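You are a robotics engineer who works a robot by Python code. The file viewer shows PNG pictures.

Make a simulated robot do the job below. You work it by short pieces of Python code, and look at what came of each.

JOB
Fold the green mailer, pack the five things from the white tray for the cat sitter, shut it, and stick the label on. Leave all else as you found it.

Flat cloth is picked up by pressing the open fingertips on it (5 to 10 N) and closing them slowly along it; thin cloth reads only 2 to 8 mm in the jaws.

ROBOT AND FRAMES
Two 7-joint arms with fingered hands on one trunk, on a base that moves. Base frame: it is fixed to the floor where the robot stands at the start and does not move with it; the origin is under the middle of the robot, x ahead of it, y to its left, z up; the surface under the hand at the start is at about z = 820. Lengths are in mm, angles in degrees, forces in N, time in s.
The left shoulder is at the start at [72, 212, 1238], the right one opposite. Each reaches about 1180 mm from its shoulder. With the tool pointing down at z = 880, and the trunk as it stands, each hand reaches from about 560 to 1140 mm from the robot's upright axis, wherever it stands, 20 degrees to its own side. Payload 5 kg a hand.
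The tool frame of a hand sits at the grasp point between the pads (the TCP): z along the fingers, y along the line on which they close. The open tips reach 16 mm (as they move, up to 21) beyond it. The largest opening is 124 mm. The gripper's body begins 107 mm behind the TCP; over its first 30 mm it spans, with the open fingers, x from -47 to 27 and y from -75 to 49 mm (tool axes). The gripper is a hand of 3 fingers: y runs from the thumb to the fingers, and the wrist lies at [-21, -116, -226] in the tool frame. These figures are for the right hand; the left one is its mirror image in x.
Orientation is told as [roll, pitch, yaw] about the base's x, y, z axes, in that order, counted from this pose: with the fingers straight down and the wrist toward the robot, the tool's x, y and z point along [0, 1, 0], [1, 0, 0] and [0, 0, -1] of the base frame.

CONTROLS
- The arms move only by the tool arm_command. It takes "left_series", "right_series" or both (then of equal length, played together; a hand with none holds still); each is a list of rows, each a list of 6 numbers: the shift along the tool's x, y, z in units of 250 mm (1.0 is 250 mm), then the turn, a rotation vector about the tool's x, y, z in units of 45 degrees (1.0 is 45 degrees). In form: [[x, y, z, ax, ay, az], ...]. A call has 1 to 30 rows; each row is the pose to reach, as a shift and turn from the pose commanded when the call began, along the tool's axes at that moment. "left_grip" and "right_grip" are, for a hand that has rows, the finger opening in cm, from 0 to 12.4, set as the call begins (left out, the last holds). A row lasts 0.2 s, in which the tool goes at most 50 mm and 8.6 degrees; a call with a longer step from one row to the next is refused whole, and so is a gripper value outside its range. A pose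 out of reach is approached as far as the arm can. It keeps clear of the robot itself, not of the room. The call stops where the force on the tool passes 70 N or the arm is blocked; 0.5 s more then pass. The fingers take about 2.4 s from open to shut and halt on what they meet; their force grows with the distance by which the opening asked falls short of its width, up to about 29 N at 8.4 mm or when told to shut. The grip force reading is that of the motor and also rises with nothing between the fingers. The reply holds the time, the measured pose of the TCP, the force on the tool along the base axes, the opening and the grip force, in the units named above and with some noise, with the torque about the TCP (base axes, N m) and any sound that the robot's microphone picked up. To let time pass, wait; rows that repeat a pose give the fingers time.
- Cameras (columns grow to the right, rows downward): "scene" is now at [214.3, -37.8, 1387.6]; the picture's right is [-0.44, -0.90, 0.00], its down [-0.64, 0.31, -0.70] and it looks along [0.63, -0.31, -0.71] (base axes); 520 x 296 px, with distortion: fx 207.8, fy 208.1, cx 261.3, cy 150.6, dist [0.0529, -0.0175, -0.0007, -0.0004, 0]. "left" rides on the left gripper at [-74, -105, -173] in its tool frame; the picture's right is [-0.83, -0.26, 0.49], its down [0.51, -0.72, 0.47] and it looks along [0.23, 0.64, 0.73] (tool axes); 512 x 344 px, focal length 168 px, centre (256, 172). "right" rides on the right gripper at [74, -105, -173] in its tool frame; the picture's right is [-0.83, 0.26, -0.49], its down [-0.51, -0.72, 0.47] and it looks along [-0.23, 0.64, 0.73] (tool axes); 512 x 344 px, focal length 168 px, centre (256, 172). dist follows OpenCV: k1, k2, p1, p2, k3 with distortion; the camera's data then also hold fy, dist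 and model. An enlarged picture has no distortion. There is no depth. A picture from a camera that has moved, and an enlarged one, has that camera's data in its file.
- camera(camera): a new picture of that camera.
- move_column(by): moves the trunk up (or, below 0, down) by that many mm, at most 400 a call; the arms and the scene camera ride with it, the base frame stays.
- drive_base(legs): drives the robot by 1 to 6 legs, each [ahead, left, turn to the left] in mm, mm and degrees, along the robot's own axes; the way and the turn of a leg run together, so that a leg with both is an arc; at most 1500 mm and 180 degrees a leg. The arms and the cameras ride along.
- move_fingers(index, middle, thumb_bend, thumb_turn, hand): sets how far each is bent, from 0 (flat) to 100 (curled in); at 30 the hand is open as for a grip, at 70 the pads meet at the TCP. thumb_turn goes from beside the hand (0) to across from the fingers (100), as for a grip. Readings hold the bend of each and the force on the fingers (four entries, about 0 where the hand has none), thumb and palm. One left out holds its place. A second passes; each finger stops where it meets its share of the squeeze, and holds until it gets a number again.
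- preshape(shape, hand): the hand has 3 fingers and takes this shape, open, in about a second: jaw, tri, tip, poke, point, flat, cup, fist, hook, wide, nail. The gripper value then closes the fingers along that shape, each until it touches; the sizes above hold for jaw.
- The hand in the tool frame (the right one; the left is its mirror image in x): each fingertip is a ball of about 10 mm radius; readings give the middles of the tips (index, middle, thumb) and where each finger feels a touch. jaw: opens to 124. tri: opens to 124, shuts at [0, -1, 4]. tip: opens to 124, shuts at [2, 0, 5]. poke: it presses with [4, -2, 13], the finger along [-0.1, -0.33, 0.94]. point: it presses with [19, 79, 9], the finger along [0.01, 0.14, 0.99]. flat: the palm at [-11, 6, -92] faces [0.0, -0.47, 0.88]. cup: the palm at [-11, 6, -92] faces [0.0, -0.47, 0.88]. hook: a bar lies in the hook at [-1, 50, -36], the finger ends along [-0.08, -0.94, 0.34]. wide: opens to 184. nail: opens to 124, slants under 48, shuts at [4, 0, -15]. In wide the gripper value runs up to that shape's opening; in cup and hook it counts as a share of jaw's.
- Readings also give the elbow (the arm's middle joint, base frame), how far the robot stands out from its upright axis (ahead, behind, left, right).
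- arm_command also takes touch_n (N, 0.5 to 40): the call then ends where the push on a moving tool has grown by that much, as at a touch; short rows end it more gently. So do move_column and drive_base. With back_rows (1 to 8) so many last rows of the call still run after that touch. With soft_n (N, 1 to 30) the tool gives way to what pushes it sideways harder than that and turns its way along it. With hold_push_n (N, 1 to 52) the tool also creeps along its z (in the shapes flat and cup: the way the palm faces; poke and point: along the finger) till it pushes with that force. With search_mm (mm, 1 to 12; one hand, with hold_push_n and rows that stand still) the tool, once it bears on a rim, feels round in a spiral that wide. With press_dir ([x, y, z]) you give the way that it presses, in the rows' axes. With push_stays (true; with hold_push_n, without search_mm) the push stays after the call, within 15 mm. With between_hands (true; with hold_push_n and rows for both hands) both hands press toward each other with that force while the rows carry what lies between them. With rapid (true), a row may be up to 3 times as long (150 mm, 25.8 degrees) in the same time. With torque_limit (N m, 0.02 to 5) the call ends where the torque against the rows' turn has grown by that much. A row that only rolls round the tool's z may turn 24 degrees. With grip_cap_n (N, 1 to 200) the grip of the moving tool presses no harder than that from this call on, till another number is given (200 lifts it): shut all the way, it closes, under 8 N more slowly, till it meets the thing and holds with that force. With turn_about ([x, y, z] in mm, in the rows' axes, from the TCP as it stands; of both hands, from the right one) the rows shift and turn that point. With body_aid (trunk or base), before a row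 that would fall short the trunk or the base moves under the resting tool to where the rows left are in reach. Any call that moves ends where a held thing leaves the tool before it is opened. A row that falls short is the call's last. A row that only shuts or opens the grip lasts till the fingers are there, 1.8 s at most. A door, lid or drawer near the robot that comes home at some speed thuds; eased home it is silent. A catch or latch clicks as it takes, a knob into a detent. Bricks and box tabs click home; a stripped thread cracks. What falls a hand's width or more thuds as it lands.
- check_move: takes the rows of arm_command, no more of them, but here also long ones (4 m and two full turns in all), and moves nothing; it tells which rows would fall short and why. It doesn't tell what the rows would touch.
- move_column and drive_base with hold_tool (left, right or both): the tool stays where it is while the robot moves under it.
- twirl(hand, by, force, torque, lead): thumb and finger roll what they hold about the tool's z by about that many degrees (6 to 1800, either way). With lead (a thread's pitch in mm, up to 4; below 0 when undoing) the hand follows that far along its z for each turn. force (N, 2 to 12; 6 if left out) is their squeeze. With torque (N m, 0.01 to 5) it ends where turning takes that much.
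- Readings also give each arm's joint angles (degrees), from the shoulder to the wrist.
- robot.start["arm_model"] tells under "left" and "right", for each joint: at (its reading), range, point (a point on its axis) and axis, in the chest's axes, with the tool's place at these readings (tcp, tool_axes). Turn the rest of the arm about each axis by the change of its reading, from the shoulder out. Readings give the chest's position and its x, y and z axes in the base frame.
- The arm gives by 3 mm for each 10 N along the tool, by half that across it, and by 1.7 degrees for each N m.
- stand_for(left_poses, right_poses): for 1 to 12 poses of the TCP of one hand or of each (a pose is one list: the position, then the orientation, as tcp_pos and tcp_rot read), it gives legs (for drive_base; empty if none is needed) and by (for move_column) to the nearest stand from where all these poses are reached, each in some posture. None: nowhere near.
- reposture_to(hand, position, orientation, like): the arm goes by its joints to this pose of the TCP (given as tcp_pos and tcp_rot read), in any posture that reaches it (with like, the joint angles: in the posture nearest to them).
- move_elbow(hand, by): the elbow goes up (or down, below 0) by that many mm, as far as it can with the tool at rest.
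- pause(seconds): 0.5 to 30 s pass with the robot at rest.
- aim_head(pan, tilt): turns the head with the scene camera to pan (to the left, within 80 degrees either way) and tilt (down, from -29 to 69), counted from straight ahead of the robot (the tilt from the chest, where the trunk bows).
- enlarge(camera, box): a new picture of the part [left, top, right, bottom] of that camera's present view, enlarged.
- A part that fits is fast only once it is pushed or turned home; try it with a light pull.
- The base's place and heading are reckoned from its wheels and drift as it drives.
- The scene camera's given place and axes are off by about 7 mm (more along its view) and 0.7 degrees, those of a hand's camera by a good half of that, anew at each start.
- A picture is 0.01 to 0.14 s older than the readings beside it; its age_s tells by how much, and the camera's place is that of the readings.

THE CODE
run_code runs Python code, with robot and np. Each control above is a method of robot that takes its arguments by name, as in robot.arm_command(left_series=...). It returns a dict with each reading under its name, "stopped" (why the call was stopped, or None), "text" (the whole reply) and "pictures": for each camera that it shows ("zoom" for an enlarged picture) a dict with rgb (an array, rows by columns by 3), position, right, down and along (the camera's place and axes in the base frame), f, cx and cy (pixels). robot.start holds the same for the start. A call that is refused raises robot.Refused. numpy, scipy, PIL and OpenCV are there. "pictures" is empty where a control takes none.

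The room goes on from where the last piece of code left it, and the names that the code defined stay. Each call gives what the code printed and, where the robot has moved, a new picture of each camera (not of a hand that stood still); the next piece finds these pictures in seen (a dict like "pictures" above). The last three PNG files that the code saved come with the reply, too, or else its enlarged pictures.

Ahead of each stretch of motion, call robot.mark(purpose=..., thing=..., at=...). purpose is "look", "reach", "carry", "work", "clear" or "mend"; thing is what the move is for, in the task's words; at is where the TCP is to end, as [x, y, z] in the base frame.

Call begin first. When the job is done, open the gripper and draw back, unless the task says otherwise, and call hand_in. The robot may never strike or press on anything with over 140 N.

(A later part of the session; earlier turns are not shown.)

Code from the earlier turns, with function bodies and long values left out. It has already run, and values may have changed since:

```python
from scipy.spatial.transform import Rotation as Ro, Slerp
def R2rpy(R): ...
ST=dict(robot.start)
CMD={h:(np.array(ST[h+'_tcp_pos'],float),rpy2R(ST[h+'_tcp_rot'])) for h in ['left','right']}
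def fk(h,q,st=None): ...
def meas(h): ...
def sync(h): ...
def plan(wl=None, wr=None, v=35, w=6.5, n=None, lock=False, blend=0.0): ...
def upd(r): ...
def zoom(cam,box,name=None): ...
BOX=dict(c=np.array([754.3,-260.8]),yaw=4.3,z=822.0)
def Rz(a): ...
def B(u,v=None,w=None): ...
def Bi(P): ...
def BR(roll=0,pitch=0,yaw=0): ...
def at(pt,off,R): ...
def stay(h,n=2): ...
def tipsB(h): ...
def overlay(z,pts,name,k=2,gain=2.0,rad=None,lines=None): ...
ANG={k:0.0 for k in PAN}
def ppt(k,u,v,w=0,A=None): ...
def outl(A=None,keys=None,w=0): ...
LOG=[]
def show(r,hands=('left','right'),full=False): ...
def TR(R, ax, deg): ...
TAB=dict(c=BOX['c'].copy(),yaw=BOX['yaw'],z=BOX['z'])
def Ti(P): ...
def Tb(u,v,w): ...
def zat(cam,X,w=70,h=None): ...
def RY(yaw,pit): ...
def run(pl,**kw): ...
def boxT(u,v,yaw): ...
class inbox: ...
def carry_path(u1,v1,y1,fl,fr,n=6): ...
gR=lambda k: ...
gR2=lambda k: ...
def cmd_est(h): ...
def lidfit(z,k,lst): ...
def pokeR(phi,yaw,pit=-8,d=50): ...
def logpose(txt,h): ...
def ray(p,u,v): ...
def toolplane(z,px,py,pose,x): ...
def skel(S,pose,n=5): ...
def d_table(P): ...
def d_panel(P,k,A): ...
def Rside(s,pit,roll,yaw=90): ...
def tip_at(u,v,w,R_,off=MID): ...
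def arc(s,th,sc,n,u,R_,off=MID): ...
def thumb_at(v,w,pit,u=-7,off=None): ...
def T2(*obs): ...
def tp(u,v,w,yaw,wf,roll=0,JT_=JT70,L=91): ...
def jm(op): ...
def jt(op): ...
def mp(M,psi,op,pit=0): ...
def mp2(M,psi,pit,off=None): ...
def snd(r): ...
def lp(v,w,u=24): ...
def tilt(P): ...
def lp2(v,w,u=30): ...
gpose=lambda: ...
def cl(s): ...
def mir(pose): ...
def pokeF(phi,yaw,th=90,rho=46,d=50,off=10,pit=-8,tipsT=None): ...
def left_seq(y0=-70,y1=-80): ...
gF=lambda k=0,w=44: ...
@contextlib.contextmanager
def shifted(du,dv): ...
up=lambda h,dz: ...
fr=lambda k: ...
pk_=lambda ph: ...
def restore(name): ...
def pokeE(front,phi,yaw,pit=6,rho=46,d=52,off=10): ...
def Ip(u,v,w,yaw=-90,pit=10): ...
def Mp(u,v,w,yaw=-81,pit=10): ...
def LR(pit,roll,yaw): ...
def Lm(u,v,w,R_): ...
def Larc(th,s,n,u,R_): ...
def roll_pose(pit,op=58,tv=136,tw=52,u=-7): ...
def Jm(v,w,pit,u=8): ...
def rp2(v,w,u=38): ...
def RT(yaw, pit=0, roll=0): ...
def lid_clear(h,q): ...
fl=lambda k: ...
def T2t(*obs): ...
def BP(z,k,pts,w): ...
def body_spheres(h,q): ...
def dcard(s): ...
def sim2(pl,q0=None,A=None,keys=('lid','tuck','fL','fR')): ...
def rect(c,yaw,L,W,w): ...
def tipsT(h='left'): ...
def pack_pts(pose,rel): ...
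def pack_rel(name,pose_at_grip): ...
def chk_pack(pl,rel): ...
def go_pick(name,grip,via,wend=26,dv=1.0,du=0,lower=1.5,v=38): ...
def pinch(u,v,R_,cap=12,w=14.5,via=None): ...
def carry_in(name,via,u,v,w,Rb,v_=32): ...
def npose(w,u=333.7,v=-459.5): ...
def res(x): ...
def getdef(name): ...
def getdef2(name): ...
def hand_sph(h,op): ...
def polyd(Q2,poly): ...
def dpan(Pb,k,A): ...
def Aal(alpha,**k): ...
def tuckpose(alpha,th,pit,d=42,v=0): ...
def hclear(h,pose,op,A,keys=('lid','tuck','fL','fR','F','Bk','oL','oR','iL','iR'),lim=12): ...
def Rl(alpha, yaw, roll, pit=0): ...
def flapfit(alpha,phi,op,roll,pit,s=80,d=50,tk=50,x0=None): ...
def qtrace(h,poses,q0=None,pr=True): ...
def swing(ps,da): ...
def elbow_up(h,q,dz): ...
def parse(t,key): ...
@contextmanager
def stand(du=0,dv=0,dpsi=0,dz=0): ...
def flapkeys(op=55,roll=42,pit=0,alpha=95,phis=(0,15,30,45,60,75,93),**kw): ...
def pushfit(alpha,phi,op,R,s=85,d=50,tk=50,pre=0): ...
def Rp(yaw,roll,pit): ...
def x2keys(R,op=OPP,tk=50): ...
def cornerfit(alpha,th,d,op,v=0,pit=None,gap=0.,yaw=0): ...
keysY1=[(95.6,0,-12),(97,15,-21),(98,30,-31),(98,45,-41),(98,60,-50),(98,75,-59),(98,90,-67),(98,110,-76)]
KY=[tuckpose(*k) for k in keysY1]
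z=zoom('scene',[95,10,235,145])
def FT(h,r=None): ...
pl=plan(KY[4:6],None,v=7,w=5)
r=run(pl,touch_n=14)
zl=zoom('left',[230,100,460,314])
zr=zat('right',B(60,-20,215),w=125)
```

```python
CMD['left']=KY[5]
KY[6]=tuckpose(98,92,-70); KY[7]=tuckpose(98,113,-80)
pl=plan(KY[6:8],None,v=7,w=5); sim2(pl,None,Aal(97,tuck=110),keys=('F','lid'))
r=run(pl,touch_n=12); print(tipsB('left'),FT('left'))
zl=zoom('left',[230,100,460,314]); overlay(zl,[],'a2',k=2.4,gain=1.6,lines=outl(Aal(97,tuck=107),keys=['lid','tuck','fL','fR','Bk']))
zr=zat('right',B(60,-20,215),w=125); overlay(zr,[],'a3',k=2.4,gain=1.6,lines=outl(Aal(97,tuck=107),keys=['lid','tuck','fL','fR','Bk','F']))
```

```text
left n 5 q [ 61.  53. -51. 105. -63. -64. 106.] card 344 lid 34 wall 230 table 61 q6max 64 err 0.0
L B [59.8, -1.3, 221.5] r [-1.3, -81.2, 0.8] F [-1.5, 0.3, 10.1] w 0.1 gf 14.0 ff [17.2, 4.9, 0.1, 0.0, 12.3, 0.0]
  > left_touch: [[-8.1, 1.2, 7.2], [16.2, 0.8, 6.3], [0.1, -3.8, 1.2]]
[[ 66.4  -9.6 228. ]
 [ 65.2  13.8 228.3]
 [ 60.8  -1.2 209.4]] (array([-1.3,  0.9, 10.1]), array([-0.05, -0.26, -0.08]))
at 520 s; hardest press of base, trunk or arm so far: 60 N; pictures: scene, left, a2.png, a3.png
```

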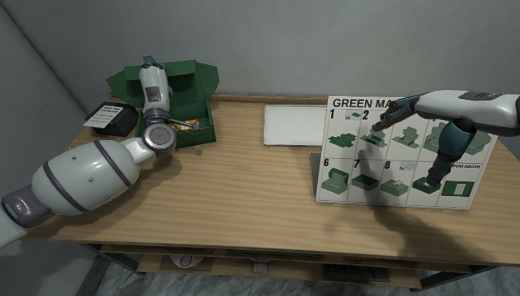

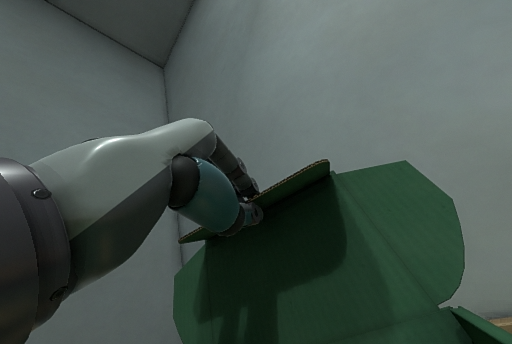

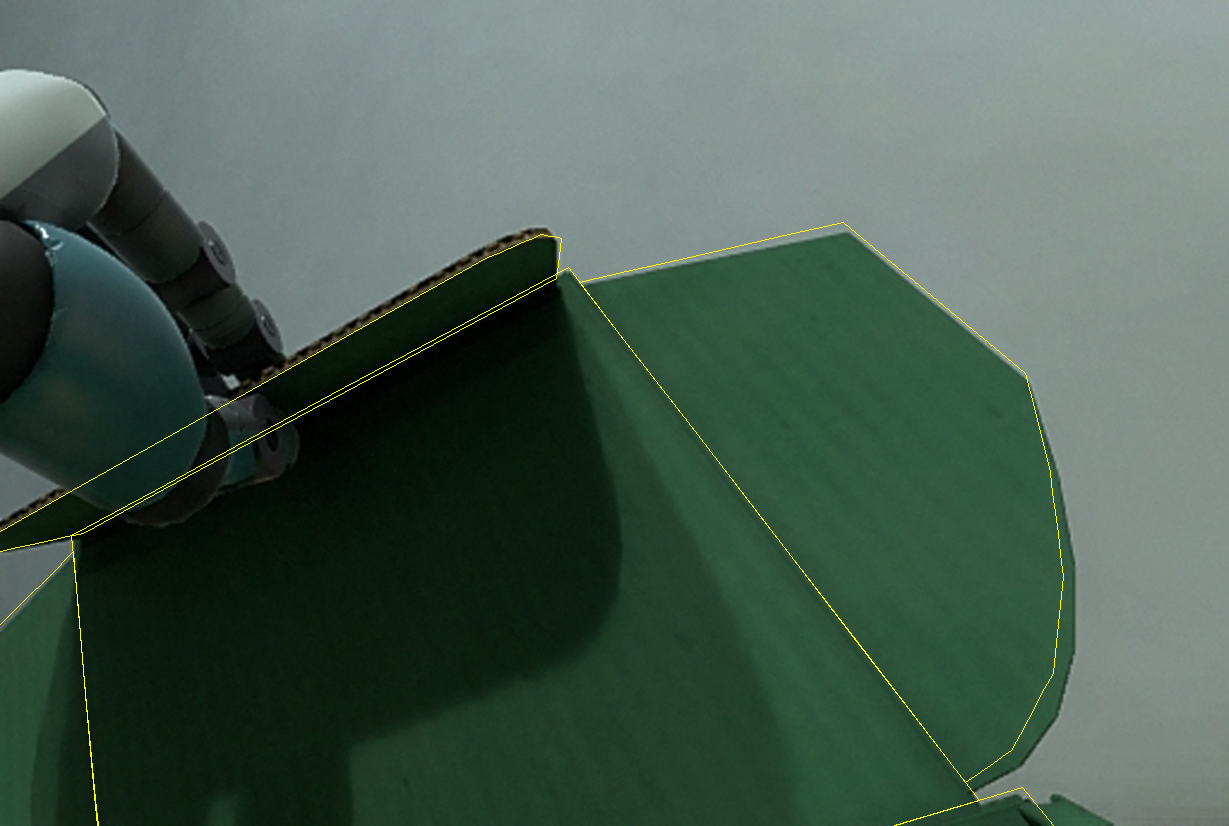

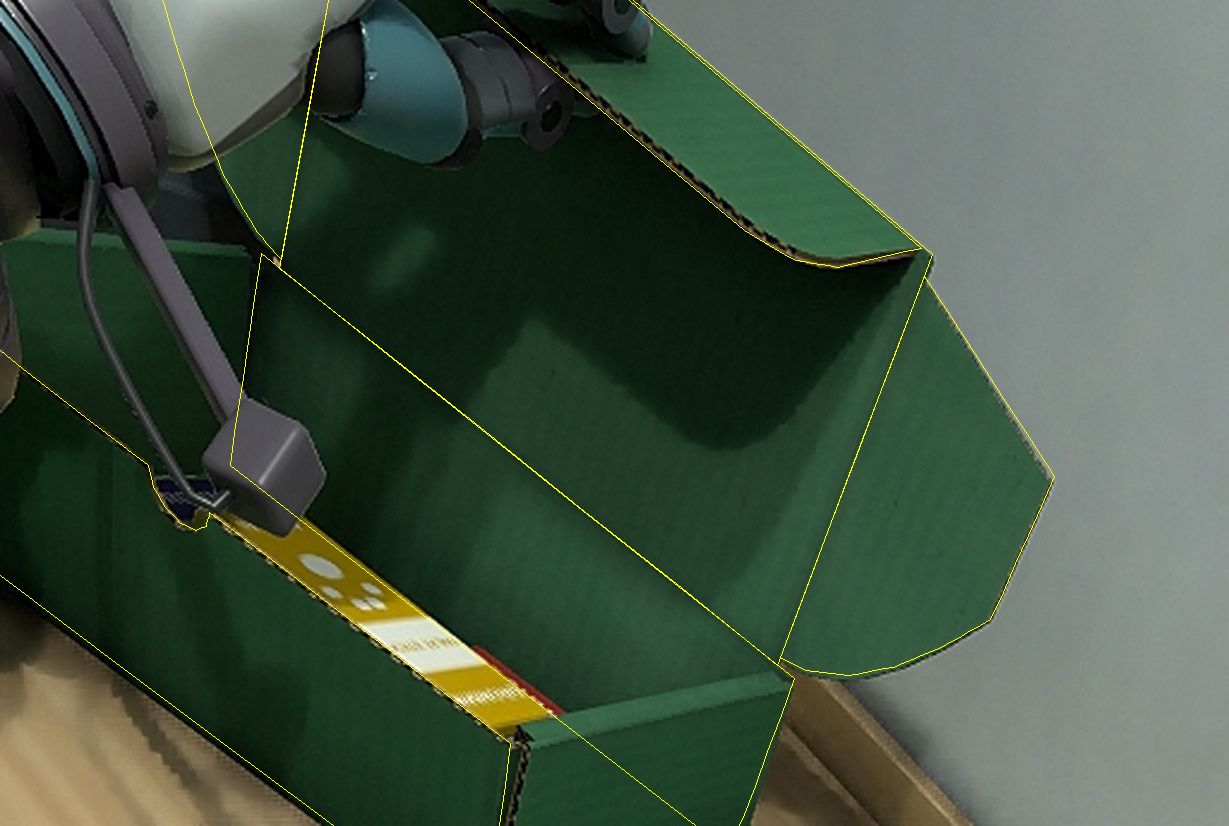

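```python
for t in LOG[:125]:
    ts=parse(t,'time_s'); 
    if ts is None: continue
    row=[int(ts)]
    for h in('left','right'):
        F=parse(t,h+'_wrist_force'); P=parse(t,h+'_tcp_pos'); ff=parse(t,h+'_finger forces'); T=parse(t,h+'_ft_torque')
        if F is not None and np.linalg.norm(F)>1.4: row.append((h[0],Ti(P).round(0).astype(int).tolist(),F.tolist(),round(float(np.linalg.norm(T)),2)))
    if len(row)>1 and 100<ts<345: print(*row)
```

```text
104 ('l', [-27, 87, 5], [0.0, 0.6, 2.8], 0.29)
106 ('l', [-26, 89, -1], [-2.6, 4.7, 14.4], 0.42)
110 ('l', [-25, 87, 1], [1.8, -1.1, 14.8], 1.18) ('r', [-78, -51, 75], [-4.2, 0.0, -1.2], 0.02)
111 ('l', [-25, 87, 1], [1.5, -0.4, 13.4], 1.18) ('r', [-50, -49, 58], [-5.7, -0.2, 4.4], 0.28)
116 ('l', [-25, 87, 0], [1.1, -0.9, 15.2], 1.19) ('r', [-50, -48, 58], [-4.4, -0.6, 2.7], 0.17)
118 ('l', [-25, 87, 0], [-0.2, -1.3, 16.1], 1.25) ('r', [-140, -61, 64], [1.3, 1.0, 0.5], 0.01)
123 ('l', [-25, 87, 0], [-0.4, -0.4, 15.3], 1.25) ('r', [-69, -88, 57], [1.8, -1.6, 1.0], 0.08)
125 ('l', [-25, 87, 0], [0.4, -0.1, 16.0], 1.28)
127 ('l', [-25, 87, -1], [0.3, -1.8, 15.2], 1.24)
130 ('l', [-25, 87, -1], [0.9, -0.9, 15.2], 1.35)
131 ('l', [-25, 87, -1], [0.8, -0.9, 14.6], 1.33)
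133 ('l', [-25, 87, -1], [0.3, -0.1, 14.2], 1.32) ('r', [-133, -63, 49], [1.4, -1.5, -0.3], 0.1)
146 ('l', [88, 189, 5], [0.1, 0.2, -1.4], 0.06)
149 ('l', [90, 182, 4], [0.0, 1.7, -0.5], 0.05)
152 ('l', [97, 130, 2], [-0.1, 1.1, -0.9], 0.06)
154 ('l', [97, 132, 0], [1.1, 1.8, -3.4], 0.11) ('r', [-113, -68, 48], [-0.8, -1.9, 7.0], 0.54)
156 ('l', [99, 134, -5], [0.6, 2.2, -2.7], 0.13) ('r', [-109, -69, 37], [-0.9, -2.2, 6.6], 0.5)
159 ('l', [106, 117, -5], [1.8, 4.9, -7.5], 0.13) ('r', [-103, -71, 20], [0.7, -6.5, 17.7], 1.41)
160 ('l', [106, 117, -4], [2.4, 4.6, -8.5], 0.12) ('r', [-103, -71, 19], [0.5, -7.1, 22.9], 1.76)
161 ('l', [106, 117, -4], [1.0, 5.5, -8.7], 0.16) ('r', [-104, -72, 16], [-0.2, -6.9, 27.1], 2.07)
163 ('l', [76, 115, 23], [5.3, 9.6, -15.1], 0.35) ('r', [-103, -71, 28], [-3.7, -8.5, 35.0], 2.56)
165 ('l', [71, 116, 5], [5.4, 10.8, -9.1], 0.37) ('r', [-105, -71, 20], [-2.8, -8.4, 28.8], 2.08)
167 ('l', [58, 121, 9], [11.8, 5.0, -4.0], 1.05) ('r', [-106, -70, 20], [-7.3, -5.0, 31.5], 2.17)
170 ('r', [-106, -69, 17], [-9.0, -3.4, 26.3], 1.98)
173 ('l', [50, 203, 16], [0.8, 1.7, 0.0], 0.04) ('r', [-106, -69, 17], [-9.2, -4.3, 28.6], 2.0)
176 ('r', [-106, -69, 17], [-8.2, -4.2, 30.1], 2.07)
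180 ('r', [-106, -69, 17], [-7.7, -4.5, 29.2], 2.08)
183 ('r', [-106, -69, 17], [-7.2, -3.1, 28.8], 2.07)
184 ('r', [-106, -70, 16], [-7.5, -3.7, 28.9], 2.08)
189 ('l', [14, 28, 50], [2.0, 1.1, 2.4], 0.07) ('r', [-107, -69, 17], [-7.3, -3.2, 28.7], 2.08)
192 ('l', [15, 28, 49], [-2.0, -0.9, 6.0], 0.05)
198 ('l', [15, 28, 49], [-1.2, -1.3, 6.0], 0.03)
201 ('l', [-31, 25, 49], [0.9, -0.1, 3.1], 0.09) ('r', [-188, -60, 44], [1.5, 1.5, 2.0], 0.13)
203 ('l', [-34, 24, 44], [-6.7, -0.2, 18.5], 0.07) ('r', [-188, -60, 44], [3.1, 2.6, 1.8], 0.15)
205 ('l', [-37, 26, 21], [0.5, 1.5, 11.9], 0.2) ('r', [-187, -59, 44], [2.0, 1.7, 1.6], 0.15)
206 ('l', [-33, 28, 21], [-6.7, -2.1, 10.7], 0.08) ('r', [-188, -59, 44], [3.4, 2.8, 1.7], 0.13)
208 ('l', [-28, 30, 21], [-5.3, -1.6, 7.4], 0.05) ('r', [-187, -59, 44], [3.3, 2.4, 1.4], 0.18)
210 ('l', [-26, 28, 21], [2.1, -1.4, 23.9], 0.14) ('r', [-188, -59, 44], [3.5, 3.4, 1.3], 0.22)
213 ('l', [-26, 28, 21], [2.6, -1.0, 23.4], 0.1)
219 ('l', [-26, 28, 21], [2.2, -1.0, 22.8], 0.14) ('r', [-136, -242, 21], [-1.4, 0.3, 0.3], 0.09)
223 ('l', [-26, 28, 21], [2.3, -1.3, 22.7], 0.13)
227 ('l', [-26, 28, 21], [2.2, -1.5, 23.7], 0.14)
230 ('l', [-26, 28, 21], [2.3, -1.2, 23.0], 0.15) ('r', [-150, -207, 118], [-0.4, -1.6, 0.0], 0.04)
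234 ('l', [-28, 28, 20], [10.4, 1.5, 24.6], 0.14) ('r', [-130, -140, 91], [-5.7, -17.3, 54.6], 1.98)
235 ('l', [-28, 28, 20], [7.7, -0.8, 22.7], 0.15) ('r', [-132, -146, 80], [-6.1, -6.6, 39.6], 1.91)
237 ('l', [-27, 28, 20], [2.8, -0.4, 24.6], 0.19) ('r', [-133, -147, 88], [0.7, -0.1, 2.6], 0.15)
241 ('l', [-27, 28, 20], [2.2, -0.3, 24.9], 0.18) ('r', [-169, -113, 86], [-2.3, 0.5, 1.1], 0.07)
243 ('l', [-27, 28, 20], [3.1, -1.3, 24.7], 0.23) ('r', [-167, -110, 67], [-0.5, 2.7, 7.6], 0.36)
245 ('l', [-27, 28, 20], [2.7, -1.3, 25.2], 0.22) ('r', [-169, -140, 66], [1.3, 1.4, 0.8], 0.12)
247 ('l', [-27, 28, 20], [1.8, -0.6, 24.9], 0.25) ('r', [-142, -143, 58], [-0.7, 4.0, 2.9], 0.12)
248 ('l', [-27, 28, 20], [4.5, -2.7, 24.0], 0.32) ('r', [-137, -146, 56], [-4.9, 7.8, 9.9], 0.36)
251 ('l', [-26, 28, 21], [-1.4, -1.3, 2.9], 0.04) ('r', [-136, -145, 56], [0.8, 1.5, 2.2], 0.09)
253 ('l', [-26, 27, 21], [-0.9, -0.1, 2.1], 0.09) ('r', [-136, -145, 55], [0.5, 1.2, 1.1], 0.12)
254 ('l', [-25, 24, 20], [0.9, -0.1, 28.4], 0.2) ('r', [-138, -147, 56], [0.7, 0.4, 1.3], 0.1)
256 ('l', [-27, 28, 19], [0.3, 2.7, 5.1], 0.06) ('r', [-136, -145, 55], [-1.6, -0.4, 0.9], 0.06)
257 ('l', [-33, 24, 26], [0.4, 1.2, -0.7], 0.04) ('r', [-136, -146, 55], [0.2, -1.3, 2.6], 0.07)
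259 ('r', [-136, -146, 55], [-0.7, -1.2, 2.8], 0.08)
260 ('l', [-36, 23, 20], [0.3, -0.1, 26.1], 0.16)
262 ('l', [-36, 23, 20], [1.5, -0.7, 25.5], 0.19)
263 ('l', [-36, 23, 20], [0.5, 0.8, 28.2], 0.14) ('r', [-186, -135, 53], [0.6, 1.9, 0.2], 0.05)
266 ('l', [-36, 23, 20], [1.5, 1.6, 26.6], 0.15) ('r', [-183, -136, 56], [-2.0, 0.7, 0.9], 0.12)
270 ('l', [-36, 23, 20], [0.8, 1.2, 28.2], 0.15) ('r', [-184, -135, 45], [0.8, 1.0, 0.8], 0.05)
275 ('l', [-36, 23, 20], [3.8, 1.7, 25.6], 0.19) ('r', [-185, -136, 43], [-3.5, -2.1, 17.7], 0.36)
277 ('r', [-183, -135, 36], [-0.7, 1.8, 5.8], 0.12)
280 ('l', [-96, -111, 90], [-0.6, -1.3, 15.4], 1.15) ('r', [-183, -135, 36], [2.0, 1.0, 4.4], 0.12)
290 ('r', [-182, -136, 33], [-0.6, 0.9, 3.0], 0.2)
293 ('l', [-100, -104, 86], [-2.8, 1.3, 20.7], 1.88) ('r', [-182, -138, 33], [2.4, -2.3, 2.5], 0.13)
303 ('r', [-183, -135, 27], [-0.9, 0.3, 11.1], 0.35)
308 ('r', [-183, -136, 28], [-0.2, -0.4, 10.5], 0.37)
310 ('l', [-76, -112, 85], [-1.3, -2.9, 28.3], 2.28) ('r', [-183, -136, 28], [4.8, 4.6, 9.1], 0.4)
320 ('l', [-76, -112, 85], [-2.1, -3.5, 45.3], 3.5) ('r', [-183, -132, 28], [6.0, 4.1, 7.9], 0.36)
at 520 s; hardest press of base, trunk or arm so far: 60 N; pictures: none, as the robot has not moved
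```

```python
def allsph(h,q,op):
    p,R,pts=fk(h,q); N,Q=hand_sph(h,op); P=p+Q[:,:3]@R.T; r=list(Q[:,3]); P=list(P)
    el,wr=pts[3],pts[5]
    for t,rr in((0,82),(.2,75),(.4,85),(.55,95),(.7,85),(.85,70),(1,75)): P.append(el+(wr-el)*t); r.append(rr)
    return np.array(P),np.array(r)
def armarm(ql,qr,opl,opr):
    A_,ra=allsph('left',ql,opl); B_,rb=allsph('right',qr,opr)
    return (np.linalg.norm(A_[:,None]-B_[None],axis=-1)-ra[:,None]-rb[None]).min()
DISP=dict(c=Tb(240,336,0),yaw=TAB['yaw']-6.3)
def ddisp(h,pose,op):
    N,Q=hand_sph(h,op); P=(pose[0]+Q[:,:3]@pose[1].T-DISP['c'])@Rz(DISP['yaw'])
    def bx(lo,hi): return np.linalg.norm(np.maximum(np.maximum(np.array(lo)-P,P-np.array(hi)),0),axis=1)-Q[:,3]
    return round(float(min(bx((-66,-58,-2),(66,58,74)).min(),bx((-100,-40,70),(-60,40,74)).min())),0)
RPU=Rp(-18,33,-6); OPR=56
KRa=[pushfit(97,phi,OPR,RPU,s=s,d=d,tk=105,pre=pr) for phi,s,d,pr in((0,80,55,12),(0,80,55,0),(15,80,55,0),(30,80,55,0),(45,82,54,0),(60,85,53,0),(75,88,52,0),(88,90,50,0))]
for ps,b,A in KRa: print(round(b,1),Bi(ps[0]).round(0),hclear('right',ps,OPR,A))
KRa=[k[0] for k in KRa]
OPL=62; KL=[mir(k) for k in flapkeys(OPL,38,-5,96,phis=(0,15,30,45,60),s=82,d=50,tk=52)]
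for k,phi in zip(KL,(0,15,30,45,60)): print('L',phi,Bi(k[0]).round(0),R2rpy(Rz(-BOX['yaw'])@k[1]).round(0),hclear('left',k,OPL,Aal(96,tuck=52,fL=phi)),ddisp('left',k,OPL))
def lpinch(alpha,phi,lean,mis=0,s=85,d=47):
    R=Rl(alpha,phi-mis,lean); ps=(at(B(ppt('fR',155.5+s,-113-d,-1.25,Aal(alpha,fR=phi))),(-1.8,-2.5,4),R),R); return mir(ps)
KS=[(96,60,36,0),(96,75,33,0),(94,92,30,0),(80,92,30,0),(65,92,30,0),(55,92,30,0),(46,92,30,0)]
for k in KS: print('LP',k,Bi(lpinch(*k)[0]).round(0),hclear('left',lpinch(*k),2.5,Aal(k[0],tuck=52,fL=k[1],fR=k[1])))
```

```text
12.2 [  81. -163.  149.] {'fR': {'i': 10.6, 'm0': 11.3}}
12.2 [  69. -163.  151.] {'fR': {'i0': 3.2, 'i': 0.8, 'm0': 0.0, 'm': 1.7}}
9.0 [  51. -164.  153.] {'fR': {'i0': 0.0, 'i': 0.9, 'm0': 2.0, 'm': 4.0}}
9.0 [  37. -161.  155.] {'fR': {'i0': 0.0, 'i': 1.5, 'm0': 6.4, 'm': 8.5}}
9.0 [  25. -154.  158.] {'fR': {'i0': 0.0, 'i': 2.0, 'm0': 10.4}}
9.0 [  16. -144.  162.] {'fR': {'i0': 0.0, 'i': 2.3}}
9.0 [   9. -132.  166.] {'fR': {'i0': 0.0, 'i': 2.5}}
9.0 [   7. -121.  168.] {'fR': {'i0': 0.0, 'i': 2.5}}
L 0 [ 94. 130. 164.] [  33.   -7. -124.] {'lid': {'m0': -0.0, 'm': 2.9}, 'tuck': {'m': 11.2}, 'fL': {'t': -0.0}} 73.0
L 15 [ 85. 130. 165.] [  33.   -6. -112.] {'lid': {'m0': 0.0, 'm': 2.8}, 'tuck': {'m': 10.6}, 'fL': {'t': -0.0}} 75.0
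L 30 [ 76. 127. 166.] [  32.   -5. -101.] {'lid': {'m0': -0.0, 'm': 2.5}, 'tuck': {'m': 8.9, 'p': 8.8}, 'fL': {'t0': 10.4, 't': 0.0}} 77.0
L 45 [ 68. 120. 167.] [ 32.  -4. -90.] {'lid': {'m0': 0.0, 'm': 2.2}, 'tuck': {'m': 10.0, 'p': 6.1}, 'fL': {'t0': 7.8, 't': 0.0}} 80.0
L 60 [ 62. 110. 167.] [ 32.  -3. -80.] {'lid': {'m0': -0.0, 'm': 1.8}, 'tuck': {'m': 10.4, 'p': 5.3}, 'fL': {'t0': 4.6, 't': -0.0}} 85.0
LP (96, 60, 36, 0) [ 51. 133. 168.] {'tuck': {'m': 4.4, 'p': -0.9}, 'fL': {'i0': 3.3, 'i': 6.2, 'm0': -7.0, 'm': -10.6, 't0': -7.2, 't': -8.3}}
LP (96, 75, 33, 0) [ 45. 122. 169.] {'tuck': {'m': 11.9, 'p': 8.5}, 'fL': {'i0': 5.4, 'i': 8.1, 'm0': -4.7, 'm': -2.0, 't0': -3.2, 't': -0.1}}
LP (94, 92, 30, 0) [ 39. 109. 168.] {'fL': {'i0': 2.4, 'i': 4.1, 'm0': 3.8, 'm': 5.5, 't0': -0.9, 't': 4.8}}
LP (80, 92, 30, 0) [ 19. 109. 155.] {'fL': {'i0': 2.4, 'i': 4.1, 'm0': 3.8, 'm': 5.5, 't0': -0.9, 't': 4.8}}
LP (65, 92, 30, 0) [  1. 109. 135.] {'fL': {'i0': 2.4, 'i': 4.1, 'm0': 3.8, 'm': 5.5, 't0': -0.9, 't': 4.8}}
LP (55, 92, 30, 0) [ -8. 109. 120.] {'fL': {'i0': 2.4, 'i': 4.1, 'm0': 3.8, 'm': 5.5, 't0': -0.9, 't': 4.8}}
LP (46, 92, 30, 0) [-13. 109. 105.] {'fL': {'i0': 2.4, 'i': 4.1, 'm0': 3.8, 'm': 5.5, 't0': -0.9, 't': 4.8}}
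at 520 s; hardest press of base, trunk or arm so far: 60 N; pictures: none, as the robot has not moved
```

```python
def Rl2(alpha,yaw,lean,pit=0):
    # right hand, fingers outside/behind; lean>0: wrist toward the flap's free edge
    R=TR(TR(BR(0,0,yaw),'y',lean),'x',pit)
    ax=Rz(BOX['yaw'])@np.array([0,-1.,0])
    return Ro.from_rotvec(ax*np.radians(90-alpha)).as_matrix()@R
def rpinch(alpha,phi,lean,mis=0,s=88,d=46,pit=0,yo=-2.5):
    R=Rl2(alpha,-(phi+mis),lean,pit); return (at(B(ppt('fR',155.5+s,-113-d,-1.25,Aal(alpha,fR=phi))),(-1.8,yo,4),R),R)
KRs=[(96,0,32),(96,15,32),(96,30,33),(96,45,34),(96,60,35),(95,75,36),(94,92,36),(80,92,35),(65,92,33),(55,92,31),(46,92,30)]
for k in KRs: print('RP',k,Bi(rpinch(*k)[0]).round(0),hclear('right',rpinch(*k,yo=0),2.5,Aal(k[0],tuck=52,fL=k[1],fR=k[1]),lim=16))
def lthumb(alpha,phi,yaw,lean,s=85,d=48,op=OPL,pit=-5):
    R=Rl(alpha,yaw,lean,pit); A=Aal(alpha,fR=phi); N,Q=hand_sph('right',op); isT=np.array([n.startswith('t') for n in N]); b=25.
    for _ in range(60):
        ps=(at(B(ppt('fR',155.5+s,-113-d,-2.5-b,A)),jt(op),R),R); dt=(dpan(Bi(ps[0]+Q[:,:3]@R.T),'fR',A)[0]-Q[:,3])[isT].min()
        if abs(dt)<0.05: break
        b-=0.7*dt
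    return mir(ps)
KLs=[(96,60,80,38),(95,75,76,38),(94,93,74,38),(80,93,74,36),(65,93,74,34),(55,93,74,32),(46,93,74,30)]
for k in KLs: print('LT',k,Bi(lthumb(*k)[0]).round(0),hclear('left',lthumb(*k),OPL,Aal(k[0],tuck=52,fL=k[1],fR=k[1]),lim=16))
KLall=KL[:4]+[lthumb(*k) for k in KLs]; KRall=[rpinch(*k) for k in KRs]
def seqsim(h,wps,q0=None,v=25):
    pl=plan(wps if h=='left' else None,wps if h=='right' else None,v=v,w=6); return pl[h],qtrace(h,pl[h],q0)
for du,dv in((0,0),(-80,100),(-120,130),(-150,130),(-120,170)):
    with stand(du,dv):
        print('== stand',du,dv)
        preR=(KRall[0][0]-KRall[0][1][:,2]*75,KRall[0][1]); preL=(KLall[0][0]-KLall[0][1][:,2]*80,KLall[0][1])
        wl=[(B(-60,190,300),RY(-30,-30)),(B(20,200,290),mir((B(0,0,0),Rl(96,90,30,-5)))[1]),preL,KLall[0]]; wr=[(B(-120,-260,230),KRall[0][1]),preR,KRall[0]]
        pl=plan(wl,wr,v=30); qq=sim2(pl,None,Aal(96,tuck=52),keys=('tuck',))
        CMD['left']=KLall[0]; CMD['right']=KRall[0]
        pl=plan(KLall[1:],KRall[1:],v=15,lock=True); q2=sim2(pl,qq,Aal(46,tuck=52),keys=('F',))
        tl=qtrace('left',pl['left'],qq['left']); tr=qtrace('right',pl['right'],qq['right'])
        print('   arm-arm',round(min(armarm(a[0],b[0],OPL,2.5) for a,b in zip(tl,tr))))
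        CMD['right']=KRall[-1]; R1=Rp(30,25,0); br=(at(B(95,-105,52),(8.5,59.5,4.5),R1),R1)
        pl=plan(None,[(KRall[-1][0]-KRall[-1][1][:,2]*110,KRall[-1][1]),(B(-40,-200,170),Rp(0,35,-10)),(br[0]+[0,0,70],R1),br],v=25); sim2(pl,q2,Aal(46,tuck=52),keys=('F',))
```

```text
RP (96, 0, 32) [  96. -160.  169.] {'fR': {'i0': 0.5, 'i': 2.4, 'm0': 0.5, 'm': 2.4, 't0': 1.5, 't': 7.0}}
RP (96, 15, 32) [  84. -159.  170.] {'fR': {'i0': 0.5, 'i': 2.4, 'm0': 0.5, 'm': 2.4, 't0': 1.5, 't': 7.0}}
RP (96, 30, 33) [  73. -155.  171.] {'fR': {'i0': 0.5, 'i': 2.4, 'm0': 0.5, 'm': 2.4, 't0': 1.5, 't': 7.0}}
RP (96, 45, 34) [  63. -148.  172.] {'fR': {'i0': 0.5, 'i': 2.4, 'm0': 0.5, 'm': 2.4, 't0': 1.5, 't': 7.0}}
RP (96, 60, 35) [  55. -139.  173.] {'fR': {'i0': 0.5, 'i': 2.4, 'm0': 0.5, 'm': 2.4, 't0': 1.5, 't': 7.0}}
RP (95, 75, 36) [  47. -128.  173.] {'fR': {'i0': 0.5, 'i': 2.4, 'm0': 0.5, 'm': 2.4, 't0': 1.5, 't': 7.0}}
RP (94, 92, 36) [  43. -114.  173.] {'fR': {'i0': 0.5, 'i': 2.4, 'm0': 0.5, 'm': 2.4, 't0': 1.5, 't': 7.0}}
RP (80, 92, 35) [  22. -114.  160.] {'fR': {'i0': 0.5, 'i': 2.4, 'm0': 0.5, 'm': 2.4, 't0': 1.5, 't': 7.0}}
RP (65, 92, 33) [   2. -114.  141.] {'fR': {'i0': 0.5, 'i': 2.4, 'm0': 0.5, 'm': 2.4, 't0': 1.5, 't': 7.0}}
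RP (55, 92, 31) [  -7. -114.  126.] {'fR': {'i0': 0.5, 'i': 2.4, 'm0': 0.5, 'm': 2.4, 't0': 1.5, 't': 7.0}}
RP (46, 92, 30) [ -14. -114.  111.] {'fR': {'i0': 0.5, 'i': 2.4, 'm0': 0.5, 'm': 2.4, 't0': 1.5, 't': 7.0}, 'oR': {'m0': 6.9, 'm': 7.5}, 'iR': {'m0': 7.2, 'm': 8.5}}
LT (96, 60, 80, 38) [ 62. 109. 170.] {'lid': {'m0': 1.4, 'm': 3.3}, 'tuck': {'m': 9.2, 'p': 5.3}, 'fL': {'t0': 5.0, 't': 0.0}}
LT (95, 75, 76, 38) [ 54.  95. 170.] {'lid': {'m0': 5.8, 'm': 7.5}, 'tuck': {'m': 12.4, 'p': 10.5}, 'fL': {'t0': 0.0, 't': 0.5}}
LT (94, 93, 74, 38) [ 49.  80. 170.] {'lid': {'m0': 8.0, 'm': 9.6}, 'tuck': {'m': 14.1, 'p': 13.1}, 'fL': {'t0': 0.0, 't': 1.8}}
LT (80, 93, 74, 36) [ 27.  80. 159.] {'lid': {'m0': 7.5, 'm': 9.0}, 'tuck': {'m': 10.5, 'p': 9.3}, 'fL': {'t0': 0.0, 't': 1.8}}
LT (65, 93, 74, 34) [  8.  80. 142.] {'lid': {'m0': 7.0, 'm': 8.4}, 'tuck': {'m': 6.9, 'p': 5.5}, 'fL': {'t0': 0.0, 't': 1.9}}
LT (55, 93, 74, 32) [ -2.  81. 128.] {'lid': {'m0': 6.6, 'm': 7.9}, 'tuck': {'m': 3.3, 'p': 1.8}, 'fL': {'t0': 0.0, 't': 1.9}}
LT (46, 93, 74, 30) [ -9.  81. 114.] {'lid': {'m0': 6.2, 'm': 7.3}, 'tuck': {'m': -0.2, 'p': -1.8}, 'fL': {'t0': 0.0, 't': 1.9}}
== stand 0 0
left n 27 q [-36. 138.  10.  58.  26.  72.  22.] card 373 lid 26 wall 132 table 94 q6max 72 err 0.2
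right n 27 q [ 94.  -2. -43.  51.  56. -67.  28.] card -31 lid 80 wall 709 table 91 q6max 87 err 0.1
left n 21 q [-63. 103.  57. 115. -54. -36.  67.] card 481 lid 39 wall 148 table 46 q6max 65 err 0.3
right n 21 q [ 74.  -5. -71.  81. -34. -97. 162.] card -17 lid 32 wall 514 table 21 q6max 109 err 0.0
   arm-arm 23
right n 27 q [104.   3. -88.  43. 113. -50. -13.] card -32 lid 52 wall 560 table -1 q6max 107 err 0.3
== stand -80 100
left n 27 q [  97.   45.  -56.   50.  119.  -80. -117.] card 460 lid 26 wall 42 table 93 q6max 81 err 0.2
right n 27 q [104.  -4. -38.  24.  65. -64.   7.] card -2 lid 80 wall 709 table 120 q6max 84 err 0.1
left n 21 q [ 58.  58. -46. 109. -20. -25.  12.] card 481 lid 39 wall 103 table 46 q6max 74 err 0.2
right n 21 q [ 76.   4. -67.  81. -30. -88. 162.] card 48 lid 32 wall 514 table 38 q6max 101 err 0.1
   arm-arm 22
right n 27 q [106.  -6. -86.  10. 125. -62. -38.] card -1 lid 52 wall 560 table 26 q6max 98 err 8.9
== stand -120 130
left n 27 q [ 102.   38.  -60.   40.  120.  -80. -120.] card 489 lid 26 wall 27 table 96 q6max 80 err 0.1
right n 27 q [ 114.   -5. -104.    9.  137.  -54.   -4.] card 17 lid 74 wall 712 table 141 q6max 83 err 26.8
left n 21 q [ 66.  54. -54. 104. -20. -27.  13.] card 481 lid 39 wall 98 table 46 q6max 73 err 0.2
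right n 21 q [ 83.   8. -74.  78. -21. -86. 168.] card 91 lid 32 wall 514 table 65 q6max 90 err 3.6
   arm-arm 22
right n 27 q [105.  -5. -72.   9. -68.  62. 141.] card 39 lid 52 wall 560 table 66 q6max 97 err 35.2
== stand -150 130
left n 27 q [ 107.   30.  -62.   21.  120.  -85. -128.] card 492 lid 26 wall 35 table 96 q6max 84 err 0.2
right n 27 q [114.  -5. -97.   9. 129. -52.  -3.] card 33 lid 69 wall 716 table 155 q6max 83 err 50.4
left n 21 q [ 69.  52. -55.  99. -19. -25.  12.] card 481 lid 39 wall 110 table 46 q6max 76 err 0.3
right n 21 q [ 85.   6. -74.  72. -20. -83. 169.] card 111 lid 32 wall 514 table 70 q6max 87 err 27.1
   arm-arm 22
right n 27 q [ 108.   -5. -115.    8.  157.  -58.  -43.] card 14 lid 52 wall 560 table 71 q6max 94 err 58.0
== stand -120 170
left n 27 q [ 101.   38.  -61.   45.  119.  -77. -116.] card 524 lid 26 wall -3 table 96 q6max 77 err 0.0
right n 27 q [ 114.   -2. -104.    9.  138.  -56.   -6.] card 21 lid 75 wall 711 table 148 q6max 83 err 25.3
left n 21 q [ 70.  52. -59. 105. -21. -31.  15.] card 481 lid 39 wall 74 table 46 q6max 70 err 0.2
right n 21 q [ 86.  13. -78.  81. -17. -87. 171.] card 103 lid 32 wall 514 table 73 q6max 89 err 0.6
   arm-arm 22
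right n 27 q [106.  -2. -78.  10. 119. -63. -41.] card 30 lid 52 wall 560 table 76 q6max 97 err 31.5
at 520 s; hardest press of base, trunk or arm so far: 60 N; pictures: none, as the robot has not moved
```

```python
import io, contextlib
def margins(h,tr):
    out=dict(card=1e9,wall=1e9,table=1e9,err=0,q4=999,q6=0,q7=0,q6min=999)
    for q,e,el,wr in tr:
        S=[(el+(wr-el)*t,r) for t,r in((0,82),(.2,75),(.4,85),(.55,95),(.7,85),(.85,70),(1,75))]
        out['card']=min(out['card'],min(dcard(s)-r for s,r in S)); out['wall']=min(out['wall'],min(655-s[1]-r for s,r in S))
        out['table']=min(out['table'],min(np.hypot(max(0,-203-s[0]),max(0,s[2]+2))-r for s,r in S))
        out['err']=max(out['err'],e); out['q4']=min(out['q4'],q[3]); out['q6']=max(out['q6'],abs(q[5])); out['q7']=max(out['q7'],abs(q[6])); out['q6min']=min(out['q6min'],abs(q[5]))
    return {k:int(round(v)) for k,v in out.items()}
def rkeys(lean=24,pit=-10,mis0=12,s=90):
    ks=[(96,0,lean,mis0,pit),(96,15,lean,mis0,pit),(96,30,lean,mis0*.8,pit*.8),(96,45,lean,mis0*.5,pit*.5),(96,60,lean+1,mis0*.2,pit*.2),(95,75,lean+2,0,0),(94,92,lean+2,-2,0),(80,92,lean+1,-2,0),(65,92,lean,-2,0),(55,92,lean-1,-2,0),(46,92,lean-2,-2,0)]
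    return ks,[rpinch(a,p,l,m,s=s,pit=t) for a,p,l,m,t in ks]
for lean in (18,24):
    ks,KRall=rkeys(lean)
    print(lean,[hclear('right',k,2.5,Aal(x[0],tuck=55,fR=x[1]),keys=('tuck','lid','oR'),lim=25) for k,x in zip(KRall,ks)][4:])
ks,KRall=rkeys(24)
for du,dv,dp in((-60,80,0),(-80,100,0),(-100,100,0),(-100,130,0),(-120,100,0),(-100,60,5),(-120,80,5),(-130,60,10),(-100,130,-5)):
    with stand(du,dv,dp):
        preR=(KRall[0][0]+B(0,-45,35)-B(0,0,0),KRall[0][1]); preL=(KLall[0][0]-KLall[0][1][:,2]*80,KLall[0][1])
        CMD['left']=(CMD['left'][0]+B(-60,0,45)-B(0,0,0),TR(CMD['left'][1],'x',25))
        wl=[(B(-50,150,300),RY(-25,-20)),(B(20,160,290),mir((B(0,0,0),Rl(96,85,25,-5)))[1]),preL]+KLall; wr=[(B(-120,-235,240),KRall[0][1]),preR]+KRall
        pl_,tl=seqsim('left',wl); pr_,tr=seqsim('right',wr)
        print(du,dv,dp,'\n   L',margins('left',tl),'\n   R',margins('right',tr))
```

```text
18 [{'tuck': {'t': 15.4}}, {'tuck': {'t': 9.4, 'p': 20.3}}, {'tuck': {'t': 1.0, 'p': 11.5}}, {'tuck': {'t': -0.8, 'p': 10.7}}, {'tuck': {'t': -2.5, 'p': 10.1}}, {'tuck': {'t': -4.3, 'p': 9.5}}, {'tuck': {'t': -6.0, 'p': 9.0}, 'oR': {'m0': 9.6, 'm': 11.5}}]
24 [{}, {'tuck': {'t': 19.8}}, {'tuck': {'t': 11.5, 'p': 17.9}}, {'tuck': {'t': 9.7, 'p': 16.6}}, {'tuck': {'t': 8.0, 'p': 15.5}}, {'tuck': {'t': 6.2, 'p': 14.4}, 'oR': {'m0': 24.4}}, {'tuck': {'t': 4.5, 'p': 13.3}, 'oR': {'m0': 9.0, 'm': 10.5}}]
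-60 80 0 
   L {'card': 1123, 'wall': 81, 'table': 76, 'err': 0, 'q4': 56, 'q6': 86, 'q7': 114, 'q6min': 22} 
   R {'card': 726, 'wall': 514, 'table': 19, 'err': 0, 'q4': 54, 'q6': 106, 'q7': 149, 'q6min': 65}
-80 100 0 
   L {'card': 1123, 'wall': 73, 'table': 73, 'err': 0, 'q4': 52, 'q6': 86, 'q7': 114, 'q6min': 24} 
   R {'card': 726, 'wall': 514, 'table': 28, 'err': 0, 'q4': 52, 'q6': 104, 'q7': 148, 'q6min': 63}
-100 100 0 
   L {'card': 1123, 'wall': 80, 'table': 73, 'err': 0, 'q4': 46, 'q6': 87, 'q7': 117, 'q6min': 23} 
   R {'card': 727, 'wall': 513, 'table': 42, 'err': 0, 'q4': 46, 'q6': 101, 'q7': 149, 'q6min': 60}
-100 130 0 
   L {'card': 1123, 'wall': 59, 'table': 69, 'err': 0, 'q4': 50, 'q6': 85, 'q7': 114, 'q6min': 26} 
   R {'card': 726, 'wall': 514, 'table': 38, 'err': 0, 'q4': 49, 'q6': 102, 'q7': 148, 'q6min': 61}
-120 100 0 
   L {'card': 1123, 'wall': 86, 'table': 73, 'err': 0, 'q4': 38, 'q6': 88, 'q7': 120, 'q6min': 22} 
   R {'card': 727, 'wall': 514, 'table': 59, 'err': 0, 'q4': 38, 'q6': 97, 'q7': 151, 'q6min': 57}
-100 60 5 
   L {'card': 1125, 'wall': 109, 'table': 74, 'err': 0, 'q4': 28, 'q6': 91, 'q7': 126, 'q6min': 18} 
   R {'card': 728, 'wall': 513, 'table': 36, 'err': 0, 'q4': 46, 'q6': 102, 'q7': 150, 'q6min': 61}
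-120 80 5 
   L {'card': 1125, 'wall': 98, 'table': 71, 'err': 0, 'q4': 17, 'q6': 91, 'q7': 131, 'q6min': 19} 
   R {'card': 726, 'wall': 513, 'table': 47, 'err': 0, 'q4': 43, 'q6': 100, 'q7': 150, 'q6min': 59}
-130 60 10 
   L {'card': 1123, 'wall': 111, 'table': 75, 'err': 21, 'q4': 9, 'q6': 95, 'q7': 135, 'q6min': 16} 
   R {'card': 726, 'wall': 514, 'table': 44, 'err': 0, 'q4': 42, 'q6': 101, 'q7': 151, 'q6min': 60}
-100 130 -5 
   L {'card': 1125, 'wall': 55, 'table': 76, 'err': 0, 'q4': 53, 'q6': 84, 'q7': 113, 'q6min': 26} 
   R {'card': 727, 'wall': 513, 'table': 53, 'err': 0, 'q4': 41, 'q6': 98, 'q7': 149, 'q6min': 58}
at 520 s; hardest press of base, trunk or arm so far: 60 N; pictures: none, as the robot has not moved
```

```python
def dcardT(s):
    a=np.array([-73,0,5.]); d=np.array([150,0,259.]); t=np.clip(((s-a)*[1,0,1])@d/(d@d),0,1); c=a+t*d; c[1]=np.clip(s[1],-835,-396); return np.linalg.norm(s-c)
def margins(h,tr):
    out=dict(card=1e9,wall=1e9,table=1e9,err=0,q4=999,q6=0,q7=0,q6min=999)
    for q,e,el,wr in tr:
        S=[(el+(wr-el)*t,r) for t,r in((0,82),(.2,75),(.4,85),(.55,95),(.7,85),(.85,70),(1,75))]
        out['card']=min(out['card'],min(dcardT(s)-r for s,r in S)); out['wall']=min(out['wall'],min(655-s[1]-r for s,r in S))
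        out['table']=min(out['table'],min(np.hypot(max(0,-203-s[0]),max(0,s[2]+2))-r for s,r in S))
        out['err']=max(out['err'],e); out['q4']=min(out['q4'],q[3]); out['q6']=max(out['q6'],abs(q[5])); out['q7']=max(out['q7'],abs(q[6])); out['q6min']=min(out['q6min'],abs(q[5]))
    return {k:int(round(v)) for k,v in out.items()}
ks,KRall=rkeys(27)
for du,dv,dp in((-100,100,0),(-120,100,0),(-120,120,0),(-135,120,0),(-110,130,-4)):
    with stand(du,dv,dp):
        preR=(KRall[0][0]+B(0,-45,35)-B(0,0,0),KRall[0][1]); preL=(KLall[0][0]-KLall[0][1][:,2]*80,KLall[0][1])
        CMD['left']=(CMD['left'][0]+B(-60,0,45)-B(0,0,0),TR(CMD['left'][1],'x',25))
        wl=[(B(-50,150,300),RY(-25,-20)),(B(20,160,290),mir((B(0,0,0),Rl(96,85,25,-5)))[1]),preL]+KLall; wr=[(B(-120,-235,240),KRall[0][1]),preR]+KRall
        pl_,tl=seqsim('left',wl); pr_,tr=seqsim('right',wr)
        print(du,dv,dp,'\n   L',margins('left',tl),'\n   R',margins('right',tr), 'end',tr[-1][0].round(0),tr[-1][2].round(0))
```

```text
-100 100 0 
   L {'card': 510, 'wall': 80, 'table': 73, 'err': 0, 'q4': 46, 'q6': 87, 'q7': 117, 'q6min': 23} 
   R {'card': 26, 'wall': 517, 'table': 39, 'err': 0, 'q4': 47, 'q6': 100, 'q7': 152, 'q6min': 59} end [ 73.   1. -59.  79. -31. -84. 152.] [-266. -345.  102.]
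-120 100 0 
   L {'card': 516, 'wall': 86, 'table': 73, 'err': 0, 'q4': 38, 'q6': 88, 'q7': 120, 'q6min': 22} 
   R {'card': 35, 'wall': 517, 'table': 54, 'err': 0, 'q4': 39, 'q6': 96, 'q7': 153, 'q6min': 56} end [ 75.   1. -60.  76. -30. -83. 153.] [-275. -341.  115.]
-120 120 0 
   L {'card': 520, 'wall': 71, 'table': 70, 'err': 0, 'q4': 41, 'q6': 87, 'q7': 118, 'q6min': 24} 
   R {'card': 37, 'wall': 516, 'table': 51, 'err': 0, 'q4': 40, 'q6': 97, 'q7': 152, 'q6min': 57} end [ 74.   3. -59.  78. -30. -82. 152.] [-280. -336.  108.]
-135 120 0 
   L {'card': 520, 'wall': 76, 'table': 71, 'err': 0, 'q4': 34, 'q6': 88, 'q7': 121, 'q6min': 23} 
   R {'card': 44, 'wall': 517, 'table': 56, 'err': 0, 'q4': 33, 'q6': 95, 'q7': 153, 'q6min': 54} end [ 76.   2. -60.  75. -28. -81. 153.] [-285. -334.  119.]
-110 130 -4 
   L {'card': 499, 'wall': 60, 'table': 74, 'err': 0, 'q4': 49, 'q6': 85, 'q7': 115, 'q6min': 26} 
   R {'card': 40, 'wall': 516, 'table': 52, 'err': 0, 'q4': 38, 'q6': 97, 'q7': 152, 'q6min': 56} end [ 75.   0. -61.  78. -30. -82. 152.] [-284. -334.  109.]
at 520 s; hardest press of base, trunk or arm so far: 60 N; pictures: none, as the robot has not moved
```

```python
robot.mark(purpose='clear',thing='tuck flap of the green mailer',at=[float(x) for x in B(-20,15,280)])
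CMD['left']=KY[7]
ps=[(B(u,v,w),RY(y,p)) for u,v,w,y,p in((59,-1.5,222,0,-79),(57,-1.5,227,0,-77),(53,-1.5,232,0,-75),(48,-1.5,237,0,-72),(42,-1,242,0,-69),(30,0,250,0,-65),(10,4,262,-3,-59),(-20,15,280,-7,-52))]
r=run({'left':ps},left_grip=6.2,goon=True)
zr=zat('right',B(60,-20,215),w=125); overlay(zr,[],'a3',k=2.4,gain=1.6,lines=outl(Aal(96,tuck=52),keys=['lid','tuck','fL','fR','Bk','F']))
print(Bi(meas('left')[0]))
```

```text
L B [-21.7, 13.3, 279.6] r [-0.4, -52.4, -6.7] F [0.5, -0.3, -0.2] w 61.6 gf 0.1 ff [0.0, 0.0, 0.0, 0.0, 0.1, 0.0]
[-21.69317172  13.31821048 279.6       ]
at 522 s; hardest press of base, trunk or arm so far: 60 N; pictures: scene, left, a3.png
```

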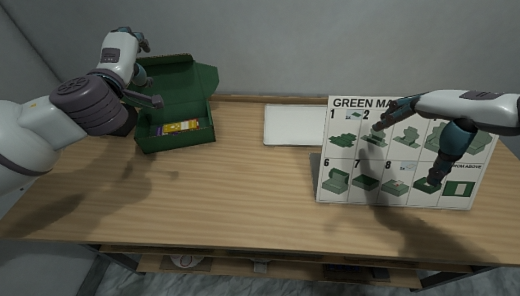

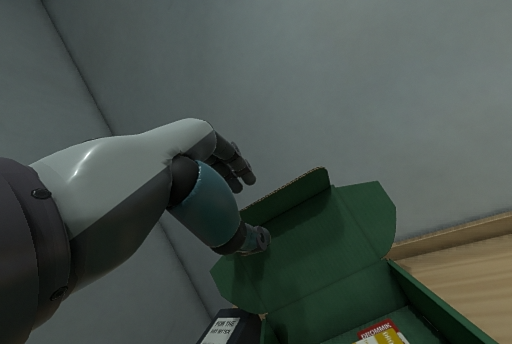

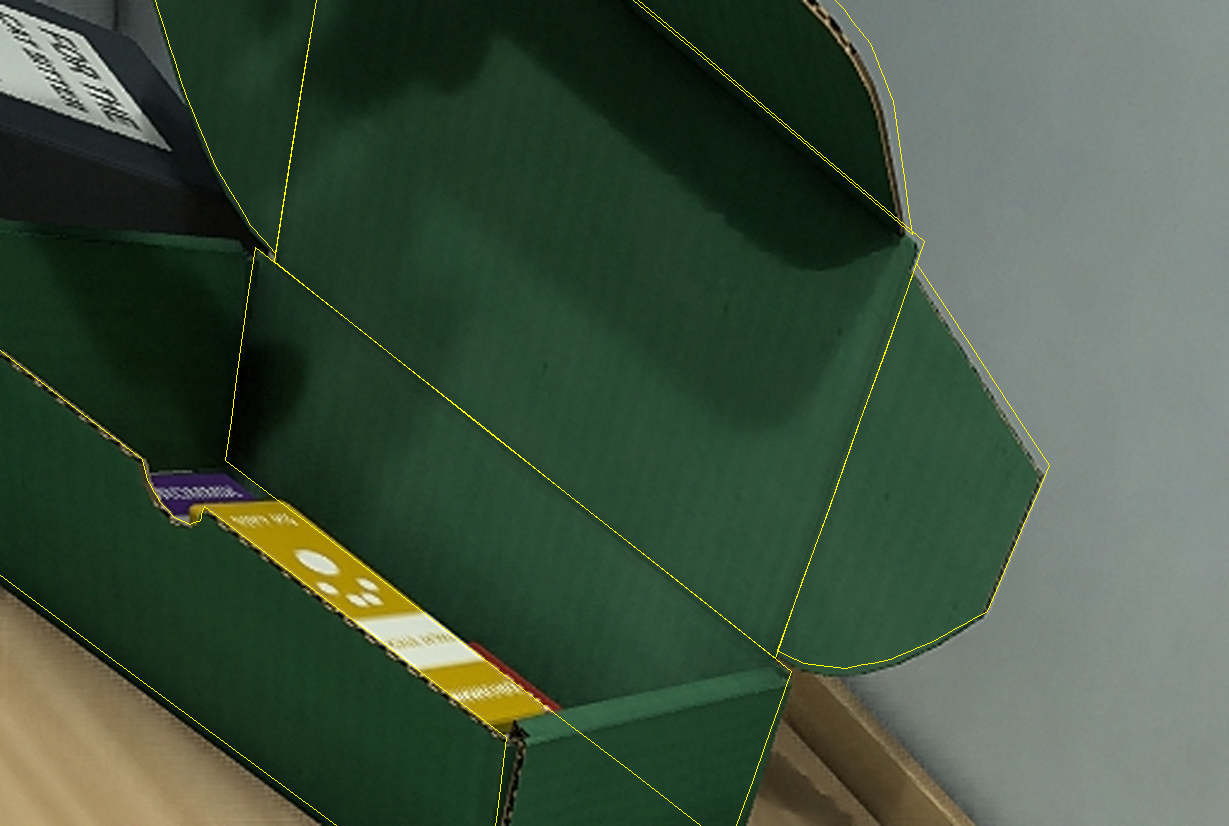

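```python
ANG['tuck']=55; ANG['lid']=180-95-ANG['Bk']
robot.mark(purpose='reach',thing='side flaps of the lid',at=[float(x) for x in KRall[0][0]])
r=upd(robot.drive_base(legs=[[-126,114,0]])); show(r); sync('left'); sync('right')
print(r['robot x, y, heading'])
z=zat('scene',B(30,10,130),w=125); overlay(z,[],'a1',k=2.6,gain=1.5,lines=outl(keys=['lid','tuck','fL','fR','F','oR']))
zl=zat('left',B(60,0,160),w=190); overlay(zl,[],'a2',k=2.4,gain=1.6,lines=outl(keys=['lid','tuck','fL','fR','Bk','F']))
zr=zat('right',B(40,-10,160),w=150); overlay(zr,[],'a3',k=2.4,gain=1.6,lines=outl(keys=['lid','tuck','fL','fR','Bk','F']))
```

```text
L B [-103.8, 157.3, 277.8] r [-0.1, -52.3, -7.1] F [1.0, -0.7, -0.8] w 61.6 gf 0.1 ff [0.0, 0.0, 0.1, 0.0, 0.0, 0.0]
R B [-530.9, -360.4, 233.6] r [-0.0, -7.5, 7.0] F [0.3, -0.4, 0.7] w 118.1 gf 0.0 ff [0.0, 0.1, 0.1, 0.0, 0.0, 0.1]
[57.7, -449.3, 3.6]
at 524 s; hardest press of base, trunk or arm so far: 60 N; pictures: scene, right, left, a1.png, a2.png, a3.png
```

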